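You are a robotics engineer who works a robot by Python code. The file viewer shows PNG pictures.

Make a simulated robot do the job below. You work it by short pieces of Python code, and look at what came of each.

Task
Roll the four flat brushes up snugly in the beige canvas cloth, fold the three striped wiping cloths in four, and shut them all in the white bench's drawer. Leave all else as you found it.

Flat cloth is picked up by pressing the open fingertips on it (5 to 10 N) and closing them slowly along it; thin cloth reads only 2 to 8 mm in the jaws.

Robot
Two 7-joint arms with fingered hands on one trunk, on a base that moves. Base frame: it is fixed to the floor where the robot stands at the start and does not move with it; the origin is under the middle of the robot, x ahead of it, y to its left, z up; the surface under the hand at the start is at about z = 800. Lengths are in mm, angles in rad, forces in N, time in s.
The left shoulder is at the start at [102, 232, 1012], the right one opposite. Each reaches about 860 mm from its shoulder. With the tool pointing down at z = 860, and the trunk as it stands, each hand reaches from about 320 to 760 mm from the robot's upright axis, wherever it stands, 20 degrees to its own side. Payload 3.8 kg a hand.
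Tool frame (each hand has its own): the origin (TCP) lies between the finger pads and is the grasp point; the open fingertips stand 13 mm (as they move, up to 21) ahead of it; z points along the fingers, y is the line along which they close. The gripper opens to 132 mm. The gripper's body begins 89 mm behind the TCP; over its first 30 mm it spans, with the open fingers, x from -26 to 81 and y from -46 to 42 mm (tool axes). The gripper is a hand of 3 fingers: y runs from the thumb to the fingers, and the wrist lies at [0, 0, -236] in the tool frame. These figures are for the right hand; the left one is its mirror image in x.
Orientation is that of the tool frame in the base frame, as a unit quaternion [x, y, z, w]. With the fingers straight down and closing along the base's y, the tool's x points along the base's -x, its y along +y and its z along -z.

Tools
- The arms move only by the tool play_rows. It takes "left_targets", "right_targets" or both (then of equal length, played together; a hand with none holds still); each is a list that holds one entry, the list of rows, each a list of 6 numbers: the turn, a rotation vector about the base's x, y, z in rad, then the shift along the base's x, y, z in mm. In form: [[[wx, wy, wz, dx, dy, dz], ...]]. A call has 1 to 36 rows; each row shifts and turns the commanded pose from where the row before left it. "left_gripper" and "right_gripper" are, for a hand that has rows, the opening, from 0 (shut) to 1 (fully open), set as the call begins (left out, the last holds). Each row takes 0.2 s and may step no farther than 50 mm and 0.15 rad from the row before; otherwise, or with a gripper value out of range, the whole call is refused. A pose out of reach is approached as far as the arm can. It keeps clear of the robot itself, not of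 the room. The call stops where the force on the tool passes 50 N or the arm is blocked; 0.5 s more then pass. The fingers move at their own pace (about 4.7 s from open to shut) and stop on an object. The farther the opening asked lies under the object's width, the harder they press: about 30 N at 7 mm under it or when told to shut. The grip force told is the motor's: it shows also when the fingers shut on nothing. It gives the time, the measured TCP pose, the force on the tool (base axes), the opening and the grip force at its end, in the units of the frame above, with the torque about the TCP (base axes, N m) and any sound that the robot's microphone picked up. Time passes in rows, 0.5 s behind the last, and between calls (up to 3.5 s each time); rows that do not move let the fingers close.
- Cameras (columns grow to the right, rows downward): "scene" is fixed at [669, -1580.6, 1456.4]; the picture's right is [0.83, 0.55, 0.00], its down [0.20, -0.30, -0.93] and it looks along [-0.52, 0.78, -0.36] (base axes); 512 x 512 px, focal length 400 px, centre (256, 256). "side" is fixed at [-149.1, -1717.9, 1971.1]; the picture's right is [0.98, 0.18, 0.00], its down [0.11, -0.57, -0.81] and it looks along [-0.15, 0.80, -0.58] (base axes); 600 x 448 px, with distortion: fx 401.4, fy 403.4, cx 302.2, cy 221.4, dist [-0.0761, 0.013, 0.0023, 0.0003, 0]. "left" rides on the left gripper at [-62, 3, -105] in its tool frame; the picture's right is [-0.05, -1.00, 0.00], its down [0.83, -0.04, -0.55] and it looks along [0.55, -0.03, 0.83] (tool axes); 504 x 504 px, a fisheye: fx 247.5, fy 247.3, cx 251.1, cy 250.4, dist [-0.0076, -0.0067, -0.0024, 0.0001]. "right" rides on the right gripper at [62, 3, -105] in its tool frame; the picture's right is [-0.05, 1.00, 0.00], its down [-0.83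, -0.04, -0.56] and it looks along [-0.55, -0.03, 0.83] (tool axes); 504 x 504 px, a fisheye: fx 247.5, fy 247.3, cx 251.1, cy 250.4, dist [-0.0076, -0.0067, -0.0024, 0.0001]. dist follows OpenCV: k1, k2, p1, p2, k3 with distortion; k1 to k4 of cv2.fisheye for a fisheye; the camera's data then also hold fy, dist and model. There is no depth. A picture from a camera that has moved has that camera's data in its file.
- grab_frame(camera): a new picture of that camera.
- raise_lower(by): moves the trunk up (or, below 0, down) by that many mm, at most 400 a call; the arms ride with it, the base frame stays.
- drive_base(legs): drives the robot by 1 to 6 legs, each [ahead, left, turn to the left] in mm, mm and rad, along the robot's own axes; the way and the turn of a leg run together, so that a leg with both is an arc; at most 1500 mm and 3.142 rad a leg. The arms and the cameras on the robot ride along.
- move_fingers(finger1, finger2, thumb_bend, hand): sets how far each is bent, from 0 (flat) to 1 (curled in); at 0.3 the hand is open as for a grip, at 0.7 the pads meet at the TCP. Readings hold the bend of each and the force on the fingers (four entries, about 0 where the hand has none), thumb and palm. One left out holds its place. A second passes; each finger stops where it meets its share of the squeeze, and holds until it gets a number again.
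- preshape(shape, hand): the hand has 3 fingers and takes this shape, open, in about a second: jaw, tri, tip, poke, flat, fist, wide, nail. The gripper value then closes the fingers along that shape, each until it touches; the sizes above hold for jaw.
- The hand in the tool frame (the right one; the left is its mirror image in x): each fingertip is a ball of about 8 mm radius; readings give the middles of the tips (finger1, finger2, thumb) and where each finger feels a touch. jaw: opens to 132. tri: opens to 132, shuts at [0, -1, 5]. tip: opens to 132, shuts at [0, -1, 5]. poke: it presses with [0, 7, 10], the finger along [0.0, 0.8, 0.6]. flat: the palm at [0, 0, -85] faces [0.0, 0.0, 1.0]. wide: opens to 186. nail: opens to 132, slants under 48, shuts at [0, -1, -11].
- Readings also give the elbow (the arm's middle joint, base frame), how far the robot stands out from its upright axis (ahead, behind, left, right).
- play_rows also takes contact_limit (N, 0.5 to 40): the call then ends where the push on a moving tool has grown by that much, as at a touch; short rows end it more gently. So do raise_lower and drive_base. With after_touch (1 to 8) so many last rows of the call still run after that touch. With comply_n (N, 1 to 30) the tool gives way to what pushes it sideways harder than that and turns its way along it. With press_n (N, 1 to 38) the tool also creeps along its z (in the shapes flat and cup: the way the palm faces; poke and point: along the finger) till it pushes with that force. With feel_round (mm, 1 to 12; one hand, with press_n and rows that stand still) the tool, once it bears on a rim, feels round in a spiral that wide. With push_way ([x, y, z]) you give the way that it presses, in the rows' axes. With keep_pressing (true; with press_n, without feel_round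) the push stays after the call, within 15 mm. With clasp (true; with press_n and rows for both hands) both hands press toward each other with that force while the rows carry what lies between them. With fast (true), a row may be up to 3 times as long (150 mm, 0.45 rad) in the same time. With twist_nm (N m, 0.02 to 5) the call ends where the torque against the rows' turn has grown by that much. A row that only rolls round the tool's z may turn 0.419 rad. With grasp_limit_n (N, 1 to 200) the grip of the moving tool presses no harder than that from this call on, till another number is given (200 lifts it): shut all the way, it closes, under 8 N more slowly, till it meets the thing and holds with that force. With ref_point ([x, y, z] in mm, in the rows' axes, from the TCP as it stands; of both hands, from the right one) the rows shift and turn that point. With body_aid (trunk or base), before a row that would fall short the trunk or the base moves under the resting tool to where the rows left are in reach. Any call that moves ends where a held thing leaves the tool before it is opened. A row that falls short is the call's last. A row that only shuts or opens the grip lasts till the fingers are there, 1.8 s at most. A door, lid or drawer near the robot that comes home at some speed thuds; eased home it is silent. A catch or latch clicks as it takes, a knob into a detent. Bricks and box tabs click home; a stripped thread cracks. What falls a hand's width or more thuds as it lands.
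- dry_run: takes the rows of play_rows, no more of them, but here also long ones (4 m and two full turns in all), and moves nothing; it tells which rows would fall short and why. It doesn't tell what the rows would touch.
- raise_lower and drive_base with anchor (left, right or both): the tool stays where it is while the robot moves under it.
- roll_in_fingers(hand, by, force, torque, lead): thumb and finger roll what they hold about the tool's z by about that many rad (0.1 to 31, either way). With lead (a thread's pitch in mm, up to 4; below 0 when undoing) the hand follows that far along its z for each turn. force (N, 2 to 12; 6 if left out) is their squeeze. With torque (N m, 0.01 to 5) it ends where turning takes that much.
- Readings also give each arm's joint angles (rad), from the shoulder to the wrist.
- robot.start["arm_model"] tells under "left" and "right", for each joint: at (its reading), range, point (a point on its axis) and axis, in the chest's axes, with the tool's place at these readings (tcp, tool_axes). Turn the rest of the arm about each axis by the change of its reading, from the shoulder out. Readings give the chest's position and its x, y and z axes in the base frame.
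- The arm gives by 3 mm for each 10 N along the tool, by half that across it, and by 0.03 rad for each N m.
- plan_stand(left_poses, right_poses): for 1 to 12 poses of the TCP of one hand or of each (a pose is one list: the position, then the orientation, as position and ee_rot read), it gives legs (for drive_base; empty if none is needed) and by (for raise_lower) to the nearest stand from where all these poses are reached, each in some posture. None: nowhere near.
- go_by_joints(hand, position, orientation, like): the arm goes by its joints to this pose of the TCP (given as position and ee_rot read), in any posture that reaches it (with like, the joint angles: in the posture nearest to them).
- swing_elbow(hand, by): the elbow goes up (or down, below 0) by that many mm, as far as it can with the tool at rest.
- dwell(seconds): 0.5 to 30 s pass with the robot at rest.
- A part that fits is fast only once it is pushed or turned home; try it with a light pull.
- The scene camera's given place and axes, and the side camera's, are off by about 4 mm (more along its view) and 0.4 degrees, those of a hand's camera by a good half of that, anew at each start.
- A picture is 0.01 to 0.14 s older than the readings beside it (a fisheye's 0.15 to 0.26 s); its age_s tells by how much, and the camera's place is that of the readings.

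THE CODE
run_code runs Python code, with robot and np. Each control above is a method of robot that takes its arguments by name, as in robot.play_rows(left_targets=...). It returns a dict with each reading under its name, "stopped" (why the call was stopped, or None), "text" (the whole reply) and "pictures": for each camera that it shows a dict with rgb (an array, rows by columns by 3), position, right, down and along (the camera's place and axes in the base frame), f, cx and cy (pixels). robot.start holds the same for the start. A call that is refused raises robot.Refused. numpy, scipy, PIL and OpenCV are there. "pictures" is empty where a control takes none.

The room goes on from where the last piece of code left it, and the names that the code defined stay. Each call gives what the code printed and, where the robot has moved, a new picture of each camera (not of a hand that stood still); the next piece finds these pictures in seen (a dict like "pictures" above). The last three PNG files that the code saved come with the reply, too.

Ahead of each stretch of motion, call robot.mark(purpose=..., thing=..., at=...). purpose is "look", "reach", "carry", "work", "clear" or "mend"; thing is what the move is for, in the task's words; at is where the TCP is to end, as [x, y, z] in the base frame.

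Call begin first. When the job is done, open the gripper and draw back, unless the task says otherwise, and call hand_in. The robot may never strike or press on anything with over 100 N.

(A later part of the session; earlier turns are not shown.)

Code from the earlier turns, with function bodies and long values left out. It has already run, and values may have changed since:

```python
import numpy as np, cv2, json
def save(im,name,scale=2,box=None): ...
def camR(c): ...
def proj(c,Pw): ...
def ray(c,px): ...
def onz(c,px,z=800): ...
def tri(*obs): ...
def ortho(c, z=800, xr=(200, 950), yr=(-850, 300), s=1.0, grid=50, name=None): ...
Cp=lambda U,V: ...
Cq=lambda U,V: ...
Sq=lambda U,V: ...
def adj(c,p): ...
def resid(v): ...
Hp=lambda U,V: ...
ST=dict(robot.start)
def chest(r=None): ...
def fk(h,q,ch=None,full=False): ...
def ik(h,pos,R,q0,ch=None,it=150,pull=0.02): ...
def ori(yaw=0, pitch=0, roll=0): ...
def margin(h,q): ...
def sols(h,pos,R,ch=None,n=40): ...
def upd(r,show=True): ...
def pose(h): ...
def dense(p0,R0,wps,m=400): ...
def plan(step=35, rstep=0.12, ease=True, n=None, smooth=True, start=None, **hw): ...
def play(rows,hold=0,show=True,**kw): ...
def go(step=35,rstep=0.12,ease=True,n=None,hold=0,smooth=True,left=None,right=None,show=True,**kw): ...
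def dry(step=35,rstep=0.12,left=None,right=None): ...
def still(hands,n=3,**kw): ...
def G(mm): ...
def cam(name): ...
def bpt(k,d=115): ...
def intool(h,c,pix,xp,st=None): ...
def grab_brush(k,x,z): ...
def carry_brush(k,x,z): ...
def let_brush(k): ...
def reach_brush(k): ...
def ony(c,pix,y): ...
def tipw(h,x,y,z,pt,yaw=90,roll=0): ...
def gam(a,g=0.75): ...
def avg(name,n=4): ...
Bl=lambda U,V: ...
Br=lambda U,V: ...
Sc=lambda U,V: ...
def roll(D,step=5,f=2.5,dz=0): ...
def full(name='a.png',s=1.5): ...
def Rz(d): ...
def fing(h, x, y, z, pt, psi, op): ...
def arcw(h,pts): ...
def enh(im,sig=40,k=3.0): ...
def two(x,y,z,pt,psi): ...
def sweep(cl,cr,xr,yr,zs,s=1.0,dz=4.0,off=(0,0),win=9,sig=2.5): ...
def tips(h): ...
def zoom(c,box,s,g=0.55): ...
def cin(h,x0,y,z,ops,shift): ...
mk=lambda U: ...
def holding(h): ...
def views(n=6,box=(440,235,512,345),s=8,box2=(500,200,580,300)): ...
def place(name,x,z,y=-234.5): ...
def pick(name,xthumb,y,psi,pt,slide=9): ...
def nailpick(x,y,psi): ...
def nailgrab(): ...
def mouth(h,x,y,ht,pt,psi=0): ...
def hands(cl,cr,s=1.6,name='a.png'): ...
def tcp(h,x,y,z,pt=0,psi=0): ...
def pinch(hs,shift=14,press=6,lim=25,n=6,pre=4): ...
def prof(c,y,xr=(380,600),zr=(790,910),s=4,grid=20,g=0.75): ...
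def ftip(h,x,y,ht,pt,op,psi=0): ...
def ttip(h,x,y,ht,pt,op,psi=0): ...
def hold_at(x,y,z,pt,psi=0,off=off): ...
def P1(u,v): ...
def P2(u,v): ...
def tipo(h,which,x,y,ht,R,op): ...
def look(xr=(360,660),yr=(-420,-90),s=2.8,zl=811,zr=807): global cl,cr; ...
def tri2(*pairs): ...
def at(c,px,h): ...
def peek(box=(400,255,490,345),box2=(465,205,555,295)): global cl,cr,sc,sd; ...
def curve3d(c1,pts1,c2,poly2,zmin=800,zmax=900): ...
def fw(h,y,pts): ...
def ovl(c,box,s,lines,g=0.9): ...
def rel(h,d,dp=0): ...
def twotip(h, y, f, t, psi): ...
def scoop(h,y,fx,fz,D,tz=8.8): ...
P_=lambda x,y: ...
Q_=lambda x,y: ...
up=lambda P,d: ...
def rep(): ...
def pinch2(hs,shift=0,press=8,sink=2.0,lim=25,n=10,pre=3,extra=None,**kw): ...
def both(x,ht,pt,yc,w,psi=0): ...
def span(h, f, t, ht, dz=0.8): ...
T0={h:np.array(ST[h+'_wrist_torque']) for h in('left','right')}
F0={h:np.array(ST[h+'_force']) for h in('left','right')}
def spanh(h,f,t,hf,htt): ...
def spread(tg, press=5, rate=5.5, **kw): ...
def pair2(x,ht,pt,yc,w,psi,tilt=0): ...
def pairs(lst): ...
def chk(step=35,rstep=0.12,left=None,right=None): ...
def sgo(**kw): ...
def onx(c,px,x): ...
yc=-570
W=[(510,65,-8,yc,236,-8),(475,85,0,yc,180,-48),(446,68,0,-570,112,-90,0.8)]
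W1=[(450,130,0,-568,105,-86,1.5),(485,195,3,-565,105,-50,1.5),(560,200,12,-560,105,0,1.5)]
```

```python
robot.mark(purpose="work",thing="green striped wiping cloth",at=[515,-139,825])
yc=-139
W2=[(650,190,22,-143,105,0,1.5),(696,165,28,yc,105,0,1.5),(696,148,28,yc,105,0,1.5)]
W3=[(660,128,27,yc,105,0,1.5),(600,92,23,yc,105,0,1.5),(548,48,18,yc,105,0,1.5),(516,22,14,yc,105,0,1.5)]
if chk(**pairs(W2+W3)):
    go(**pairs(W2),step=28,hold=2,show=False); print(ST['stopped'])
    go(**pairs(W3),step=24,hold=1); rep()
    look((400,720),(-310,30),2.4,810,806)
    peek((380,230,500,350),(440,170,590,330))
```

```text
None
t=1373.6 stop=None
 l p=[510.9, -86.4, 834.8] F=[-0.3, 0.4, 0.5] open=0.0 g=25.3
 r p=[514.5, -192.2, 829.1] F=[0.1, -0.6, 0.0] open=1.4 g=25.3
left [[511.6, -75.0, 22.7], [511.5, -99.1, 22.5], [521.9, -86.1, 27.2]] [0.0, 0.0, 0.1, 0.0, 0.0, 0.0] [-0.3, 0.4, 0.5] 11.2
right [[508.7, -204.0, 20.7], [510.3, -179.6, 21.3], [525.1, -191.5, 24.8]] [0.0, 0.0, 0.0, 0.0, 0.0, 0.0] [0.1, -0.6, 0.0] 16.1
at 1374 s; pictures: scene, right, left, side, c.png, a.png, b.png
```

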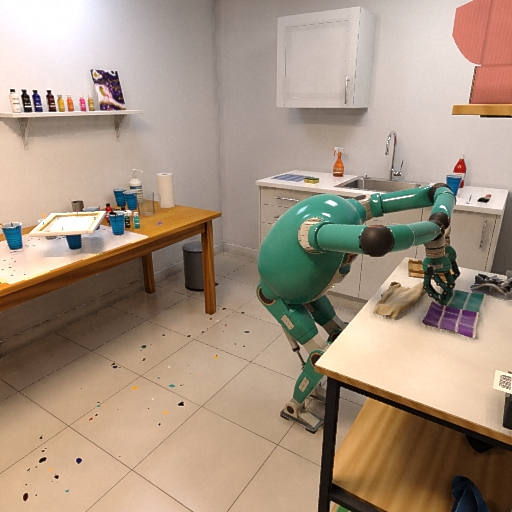

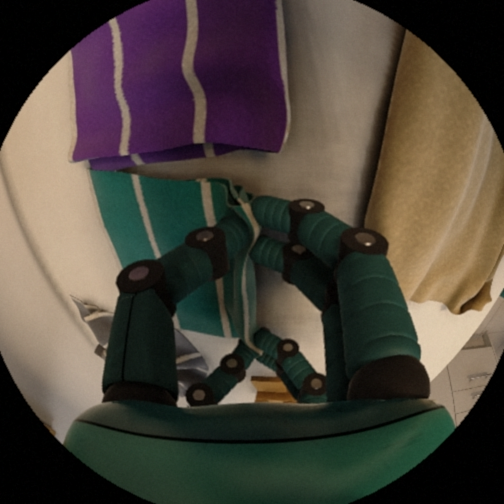

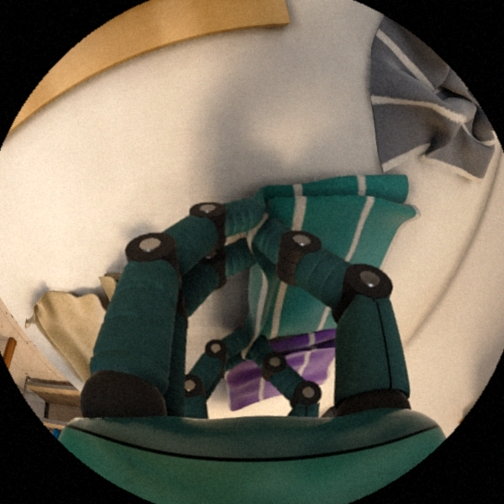

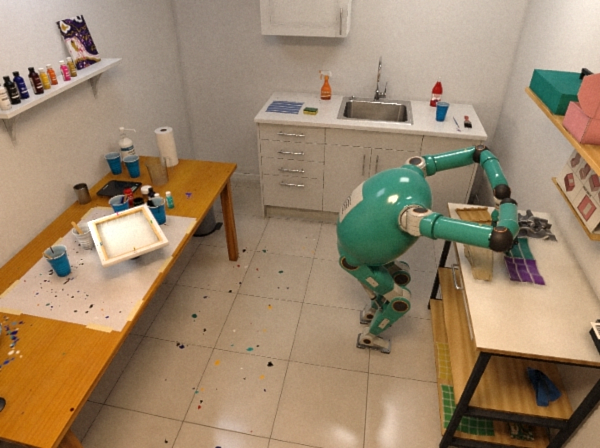

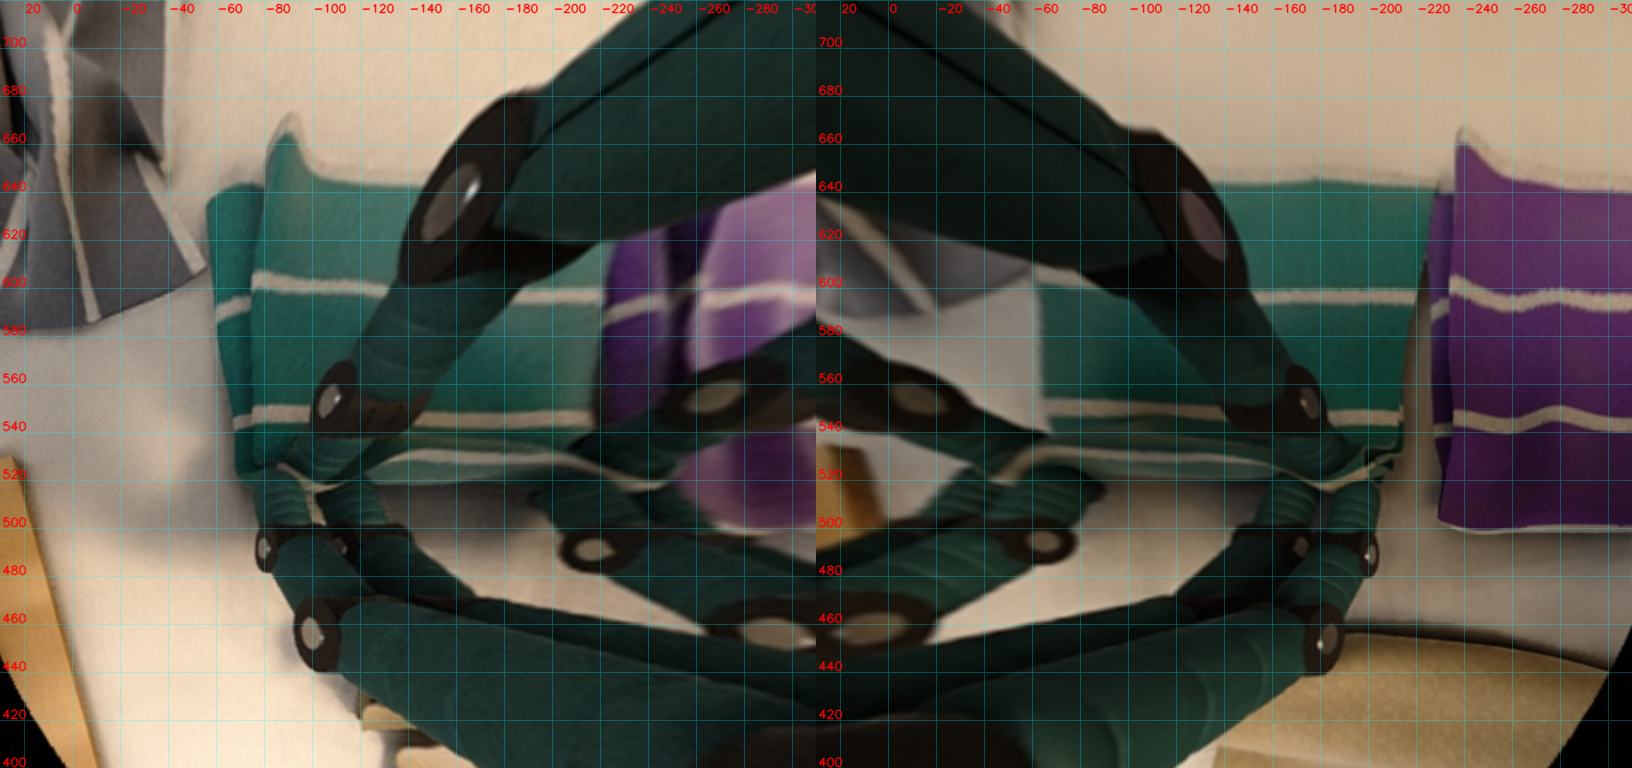

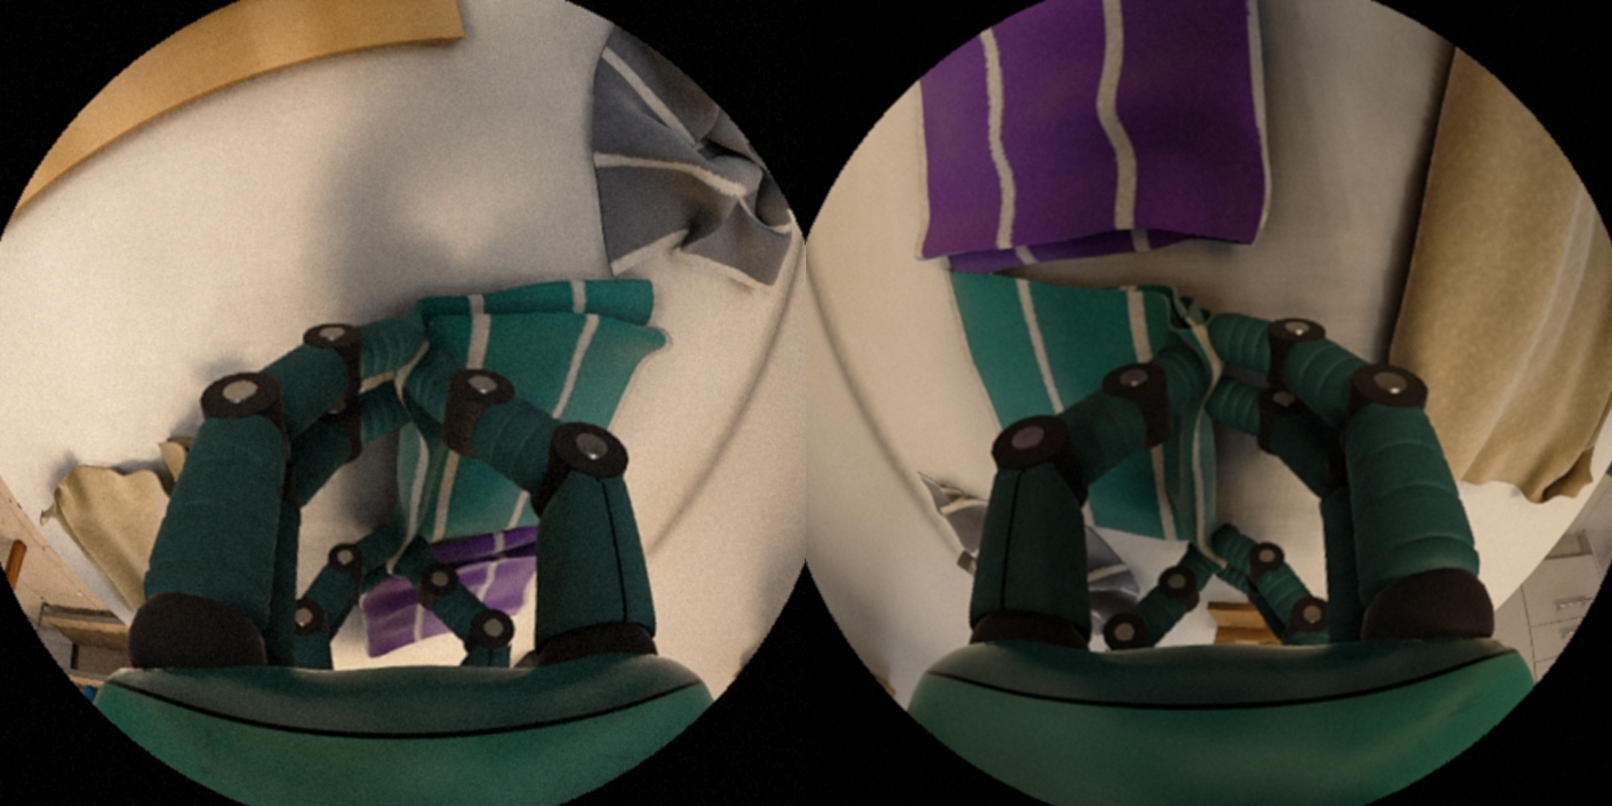

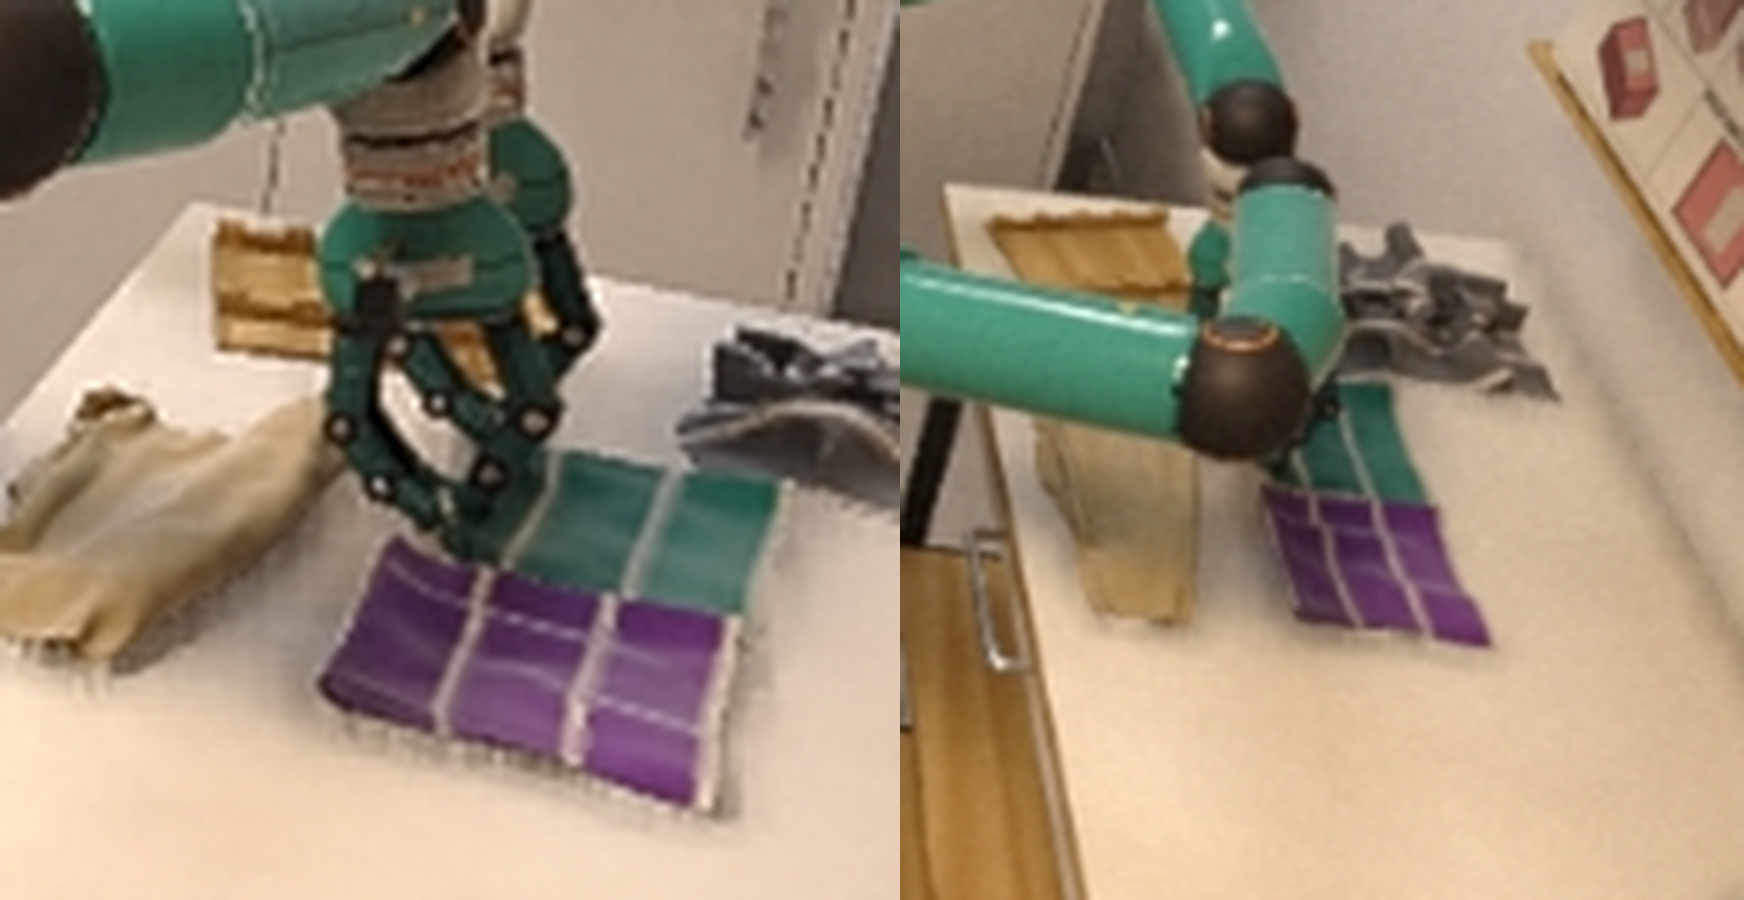

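```python
robot.mark(purpose="clear",thing="green striped wiping cloth",at=[515,-139,850])
sgo(**pairs([(513,27,10,yc,106,0,1.5),(511,40,6,yc,109,0,1.5)]),n=7,ease=False,left_gripper=G(34),right_gripper=G(34),show=False); print(ST['stopped'])
robot.mark(purpose="reach",thing="grey striped wiping cloth",at=[610,45,885])
sgo(left=[mouth('left',525,-80,80,3),mouth('left',590,10,105,0),mouth('left',610,115,80,0)],right=[mouth('right',522,-196,80,3),mouth('right',585,-125,105,0),mouth('right',612,-30,80,0)],step=32,hold=1)
look((480,800),(-240,220),2,807.5,803.5)
peek((400,230,512,345),(470,170,600,300))
```

```text
None
t=1378.1 stop=None
 l p=[606.4, 114.9, 890.9] F=[-0.5, -0.2, 0.3] open=34.7 g=0.1
 r p=[611.4, -30.3, 887.1] F=[0.0, -0.9, -0.2] open=33.8 g=0.0
at 1378 s; pictures: scene, right, left, side, c.png, a.png, b.png
```

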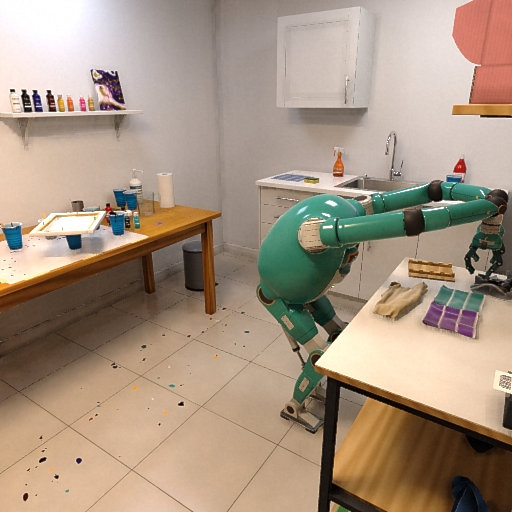

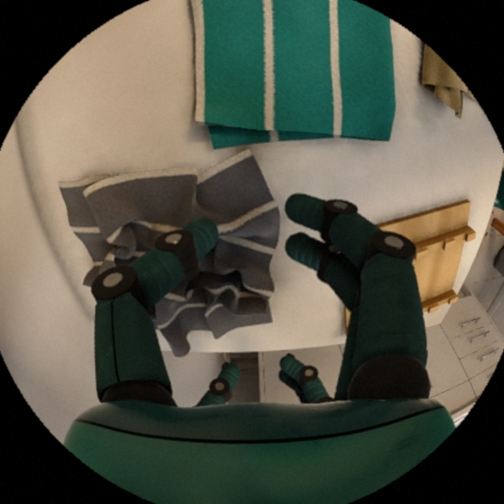

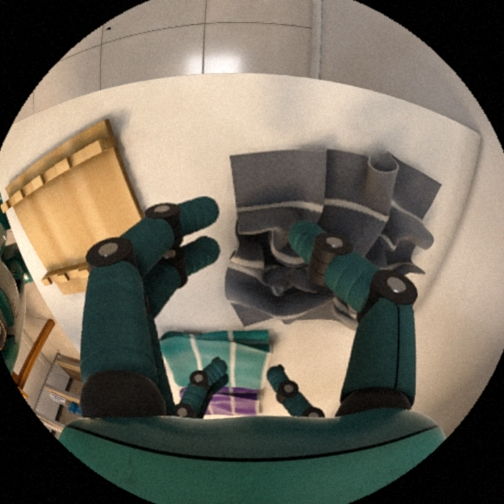

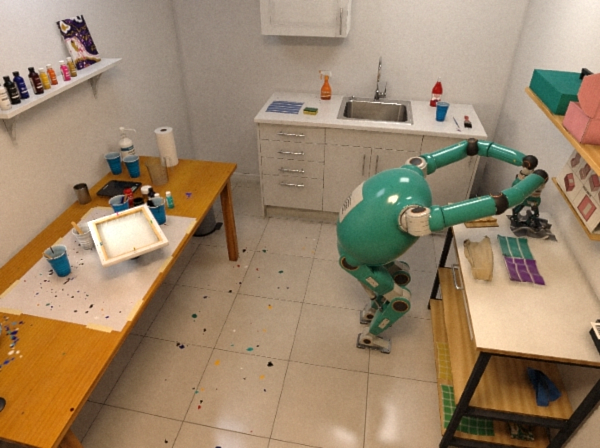

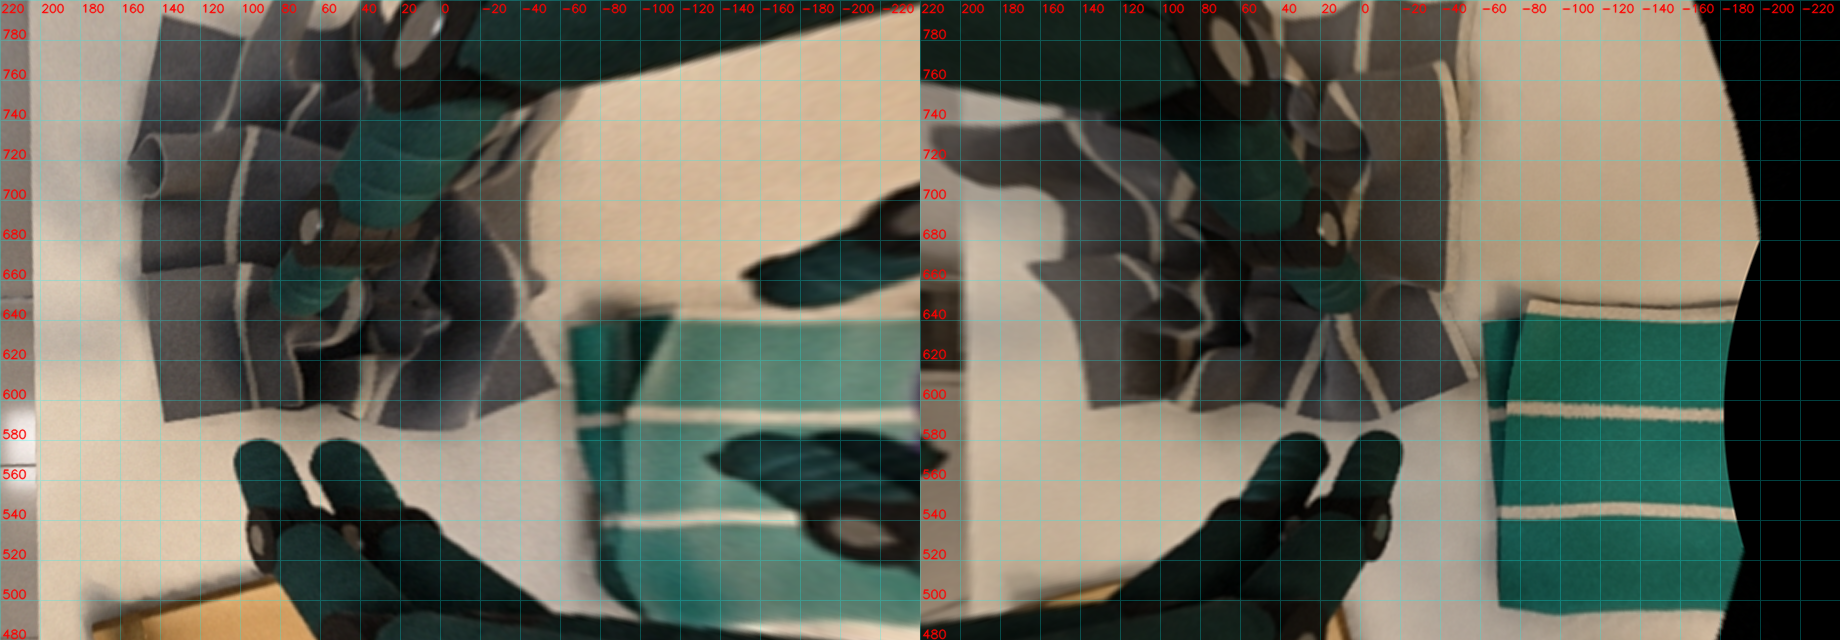

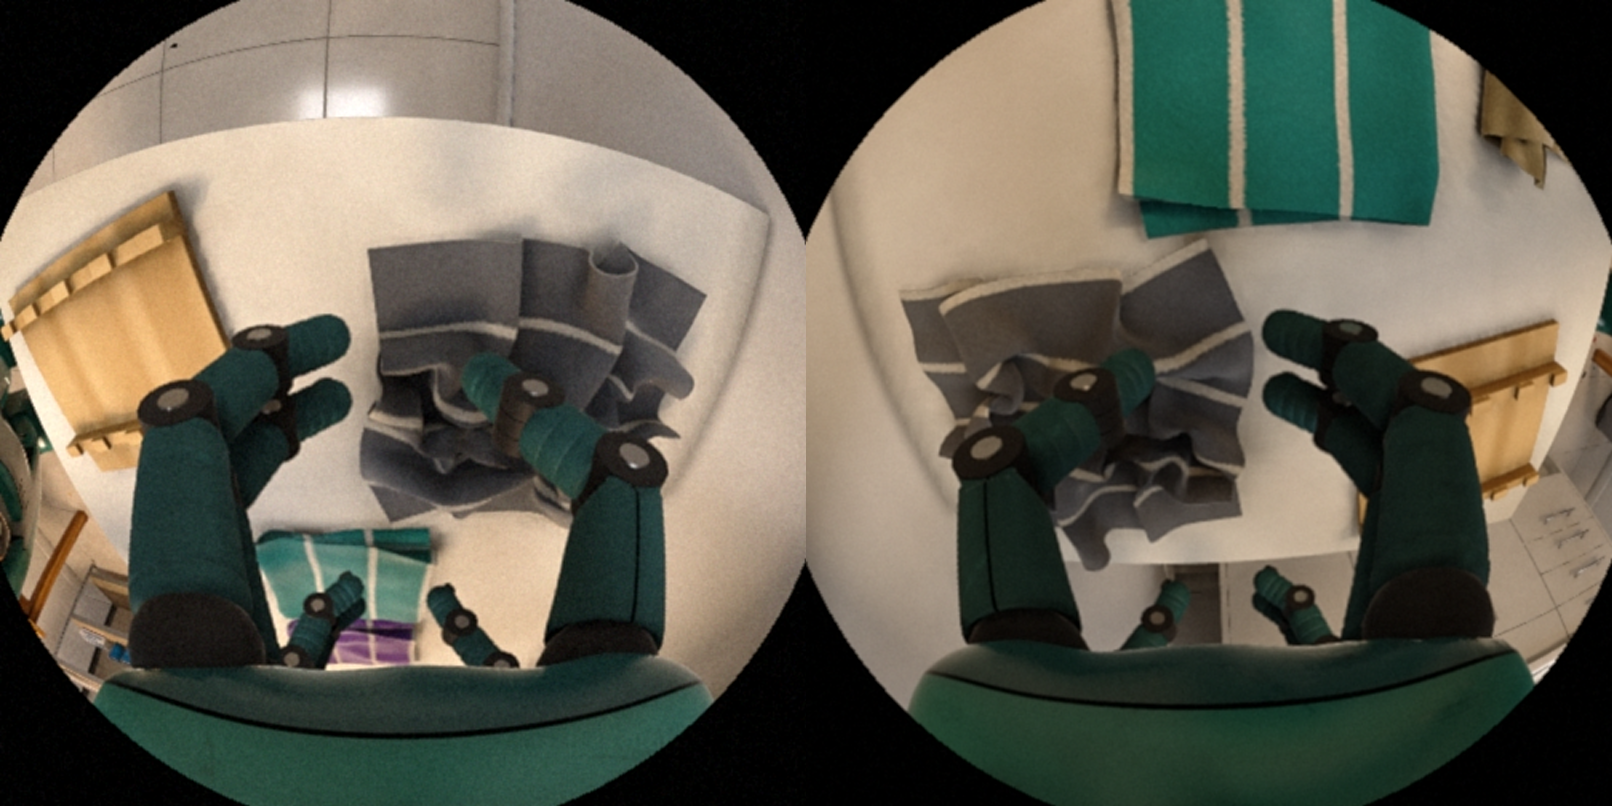

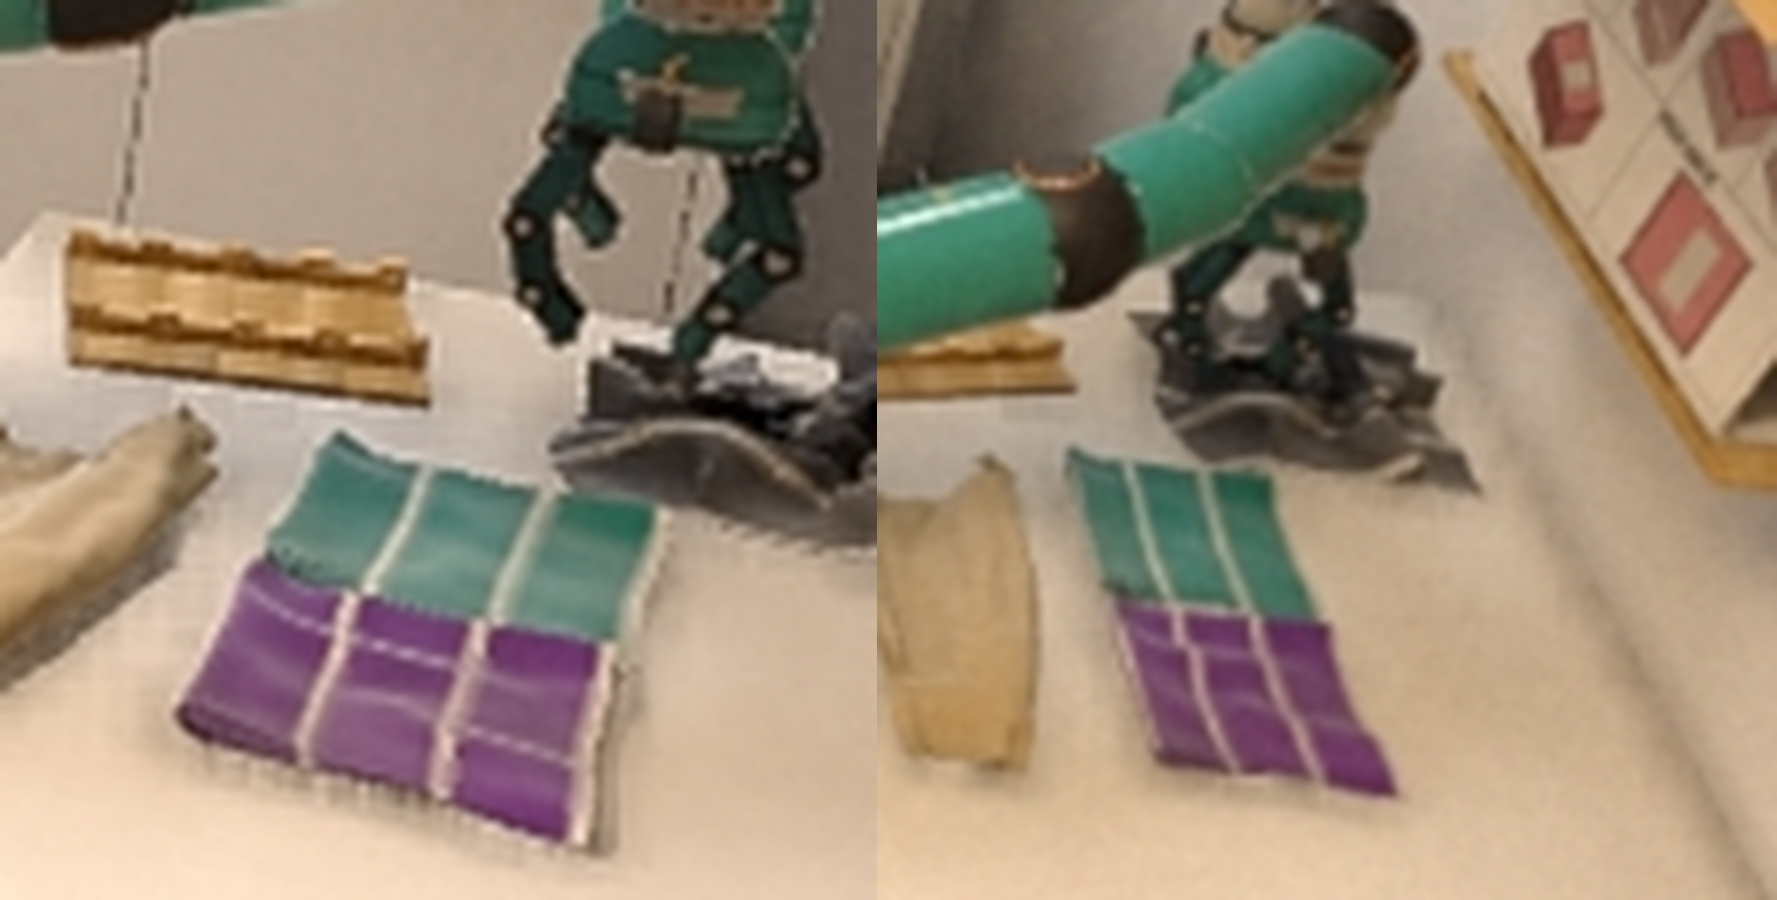

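```python
def zero():
    global T0,F0
    T0={h:np.array(ST[h+'_wrist_torque']) for h in('left','right')}; F0={h:np.array(ST[h+'_force']) for h in('left','right')}
def share(h):
    Rm=pose(h)[1]; tq=np.array(ST[h+'_wrist_torque'])-T0[h]; N=ST[h+'_force'][2]-F0[h][2]; d=-(tq@Rm[:,0])/(holding(h)/2000)
    return round((N+d)/2,1),round((N-d)/2,1)
robot.mark(purpose="reach",thing="grey striped wiping cloth",at=[627,48,815])
A=[mouth('left',624,119,45,0,6),mouth('left',627,120.5,17,0.5,8)]; B=[mouth('right',620,-28,45,1,18),mouth('right',624,-25.5,17,1.8,25)]
sgo(left=A,right=B,step=22,right_gripper=G(30),hold=1,show=False); zero(); rep()
sgo(left=[mouth('left',627,120.5,10.5,0.5,8)],right=[mouth('right',628,-23.5,10.5,1.8,25)],n=2,ease=False,show=False)
still(['left','right'],4,press_n=8,show=False); rep()
print('finger,thumb share',share('left'),share('right'))
look((540,740),(-100,180),3,807.5,803.5)
```

```text
left [[600.2, 128.9, 17.4], [604.6, 105.1, 18.6], [654.3, 123.3, 19.2]] [0.0, 0.0, 0.0, 0.0, 0.1, 0.0] [-0.6, 0.2, 0.1] 52.3
right [[608.6, -45.8, 15.9], [599.0, -24.6, 15.8], [646.5, -14.9, 19.0]] [0.0, 0.0, 0.1, 0.0, 0.0, 0.1] [-0.1, -1.0, 0.0] 47.4
left [[599.8, 129.0, 9.4], [602.3, 105.7, 10.2], [651.3, 124.0, 10.5]] [0.0, 0.0, 0.1, 0.0, 0.0, 0.1] [-1.2, -0.1, 8.2] 50.7
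right [[611.8, -44.0, 8.8], [601.4, -22.5, 8.9], [648.4, -12.8, 11.7]] [0.0, 0.0, 0.0, 0.0, 0.1, 0.1] [-0.1, -0.9, 8.1] 46.6
finger,thumb share (np.float64(6.7), np.float64(1.4)) (np.float64(6.3), np.float64(1.8))
at 1382 s; pictures: scene, right, left, side, a.png, c.png
```

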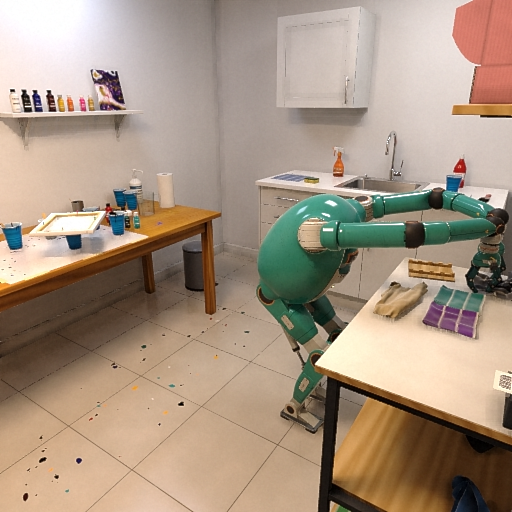

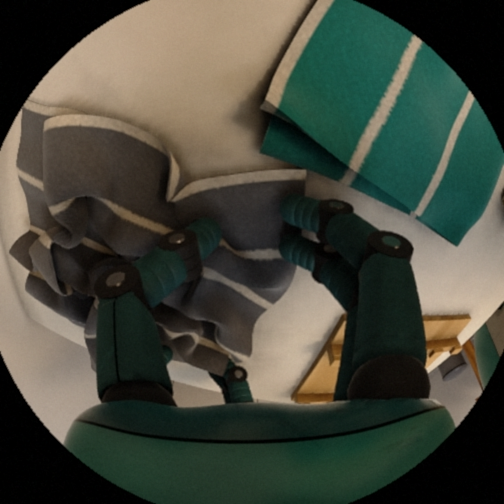

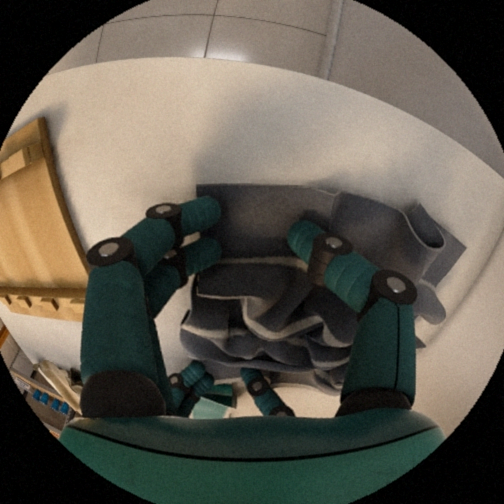

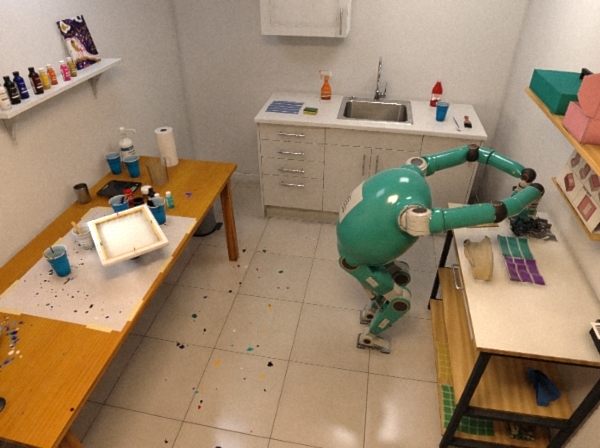

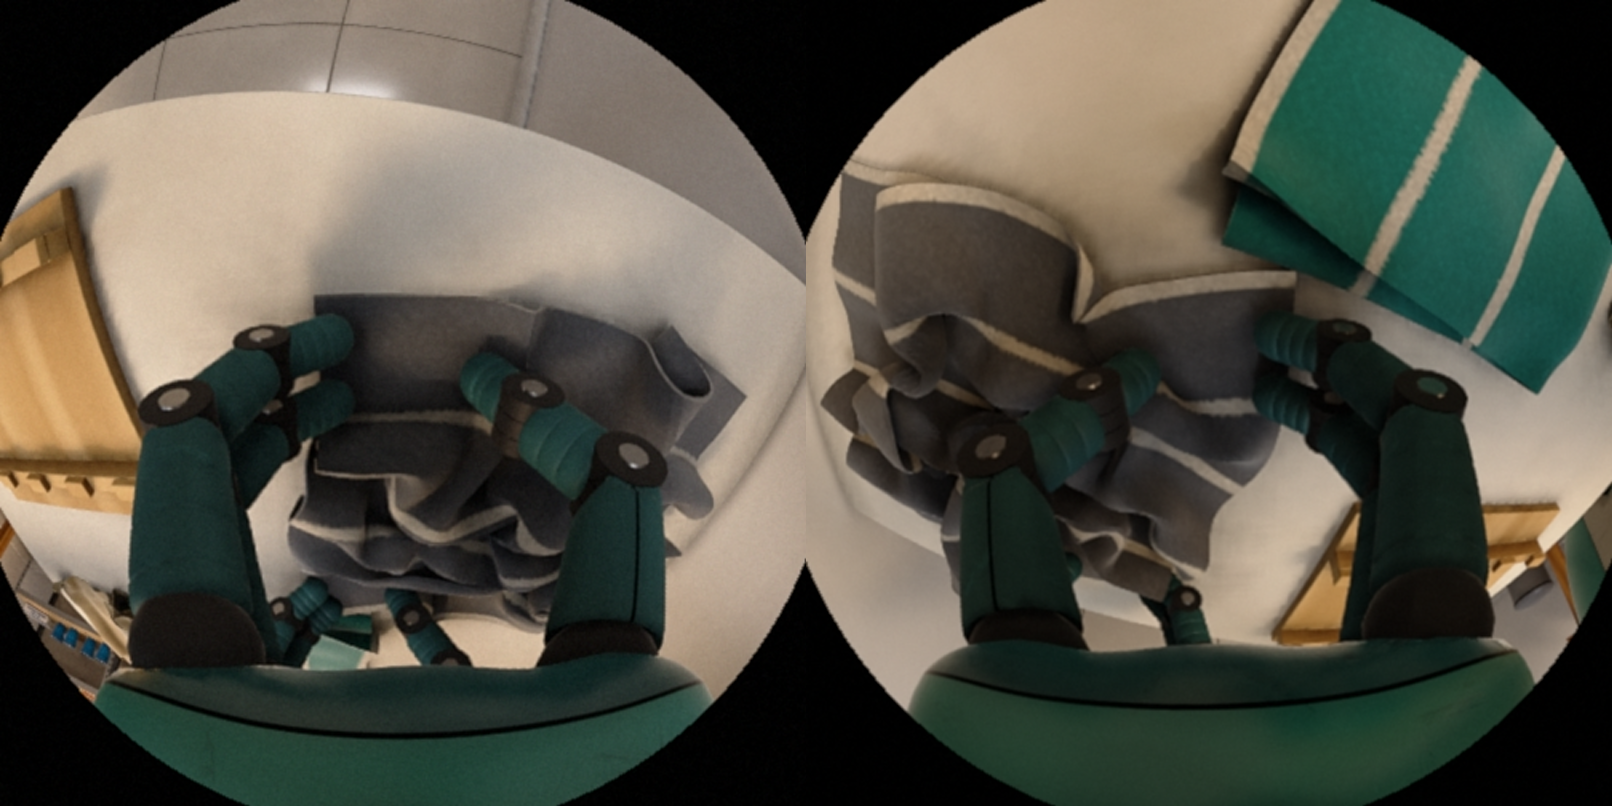

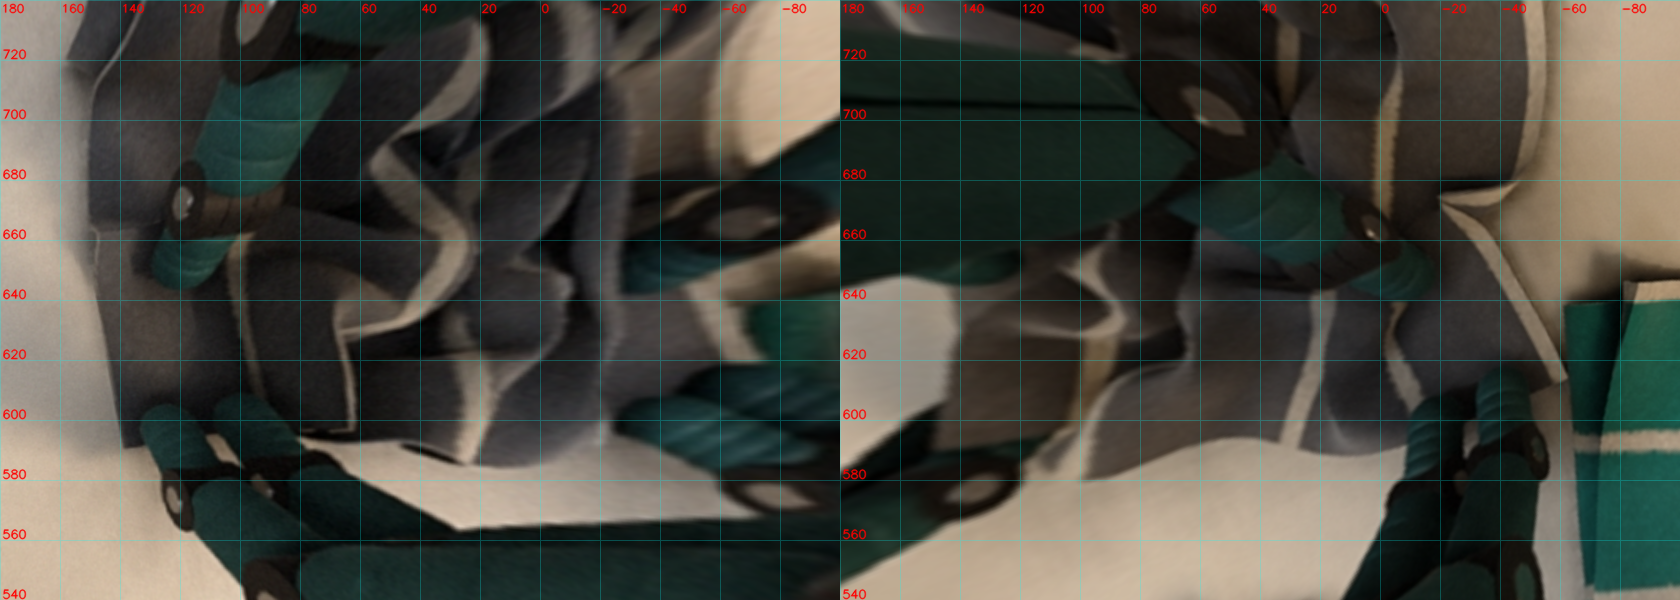

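```python
robot.mark(purpose="work",thing="grey striped wiping cloth",at=[612,50,860])
pinch2(['left','right'],shift=8,pre=0,n=9)
if min(holding('left'),holding('right'))>6:
    L=pose('left');R_=pose('right')
    go(left=[(L[0]+[-3,4,48],L[1])],right=[(R_[0]+[-3,8,48],R_[1])],step=14)
rep()
peek((420,230,512,320),(470,170,600,300))
```

```text
left pressed [[599.8, 129.0, 9.4], [602.3, 105.7, 10.2], [651.3, 124.0, 10.5]] [-1.2, -0.1, 8.2]
right pressed [[611.8, -44.0, 8.8], [601.4, -22.5, 8.9], [648.4, -12.8, 11.7]] [-0.1, -0.9, 8.1]
left holding -1.8 open 0.0 F [2.0, 0.7, 9.1] [[-11.7, -2.4, 3.9], [11.9, -2.6, 2.1], [-0.2, -0.7, 1.7]]
right holding 10.4 open 0.0 F [2.4, 0.8, 9.8] [[11.9, 2.0, 5.0], [-12.3, 3.4, 5.5], [1.1, -7.7, 4.0]]
left [[620.0, 131.5, 9.3], [623.5, 108.1, 11.0], [619.9, 119.8, 11.4]] [0.0, 0.0, 0.0, 0.0, 0.0, 0.1] [2.0, 0.7, 9.1] -1.8
right [[625.0, -38.2, 9.3], [613.5, -16.9, 8.8], [629.2, -24.4, 10.7]] [0.0, 0.0, 0.0, 0.0, 0.0, 0.1] [2.4, 0.8, 9.8] 10.4
at 1387 s; pictures: scene, right, left, side, a.png, b.png
```

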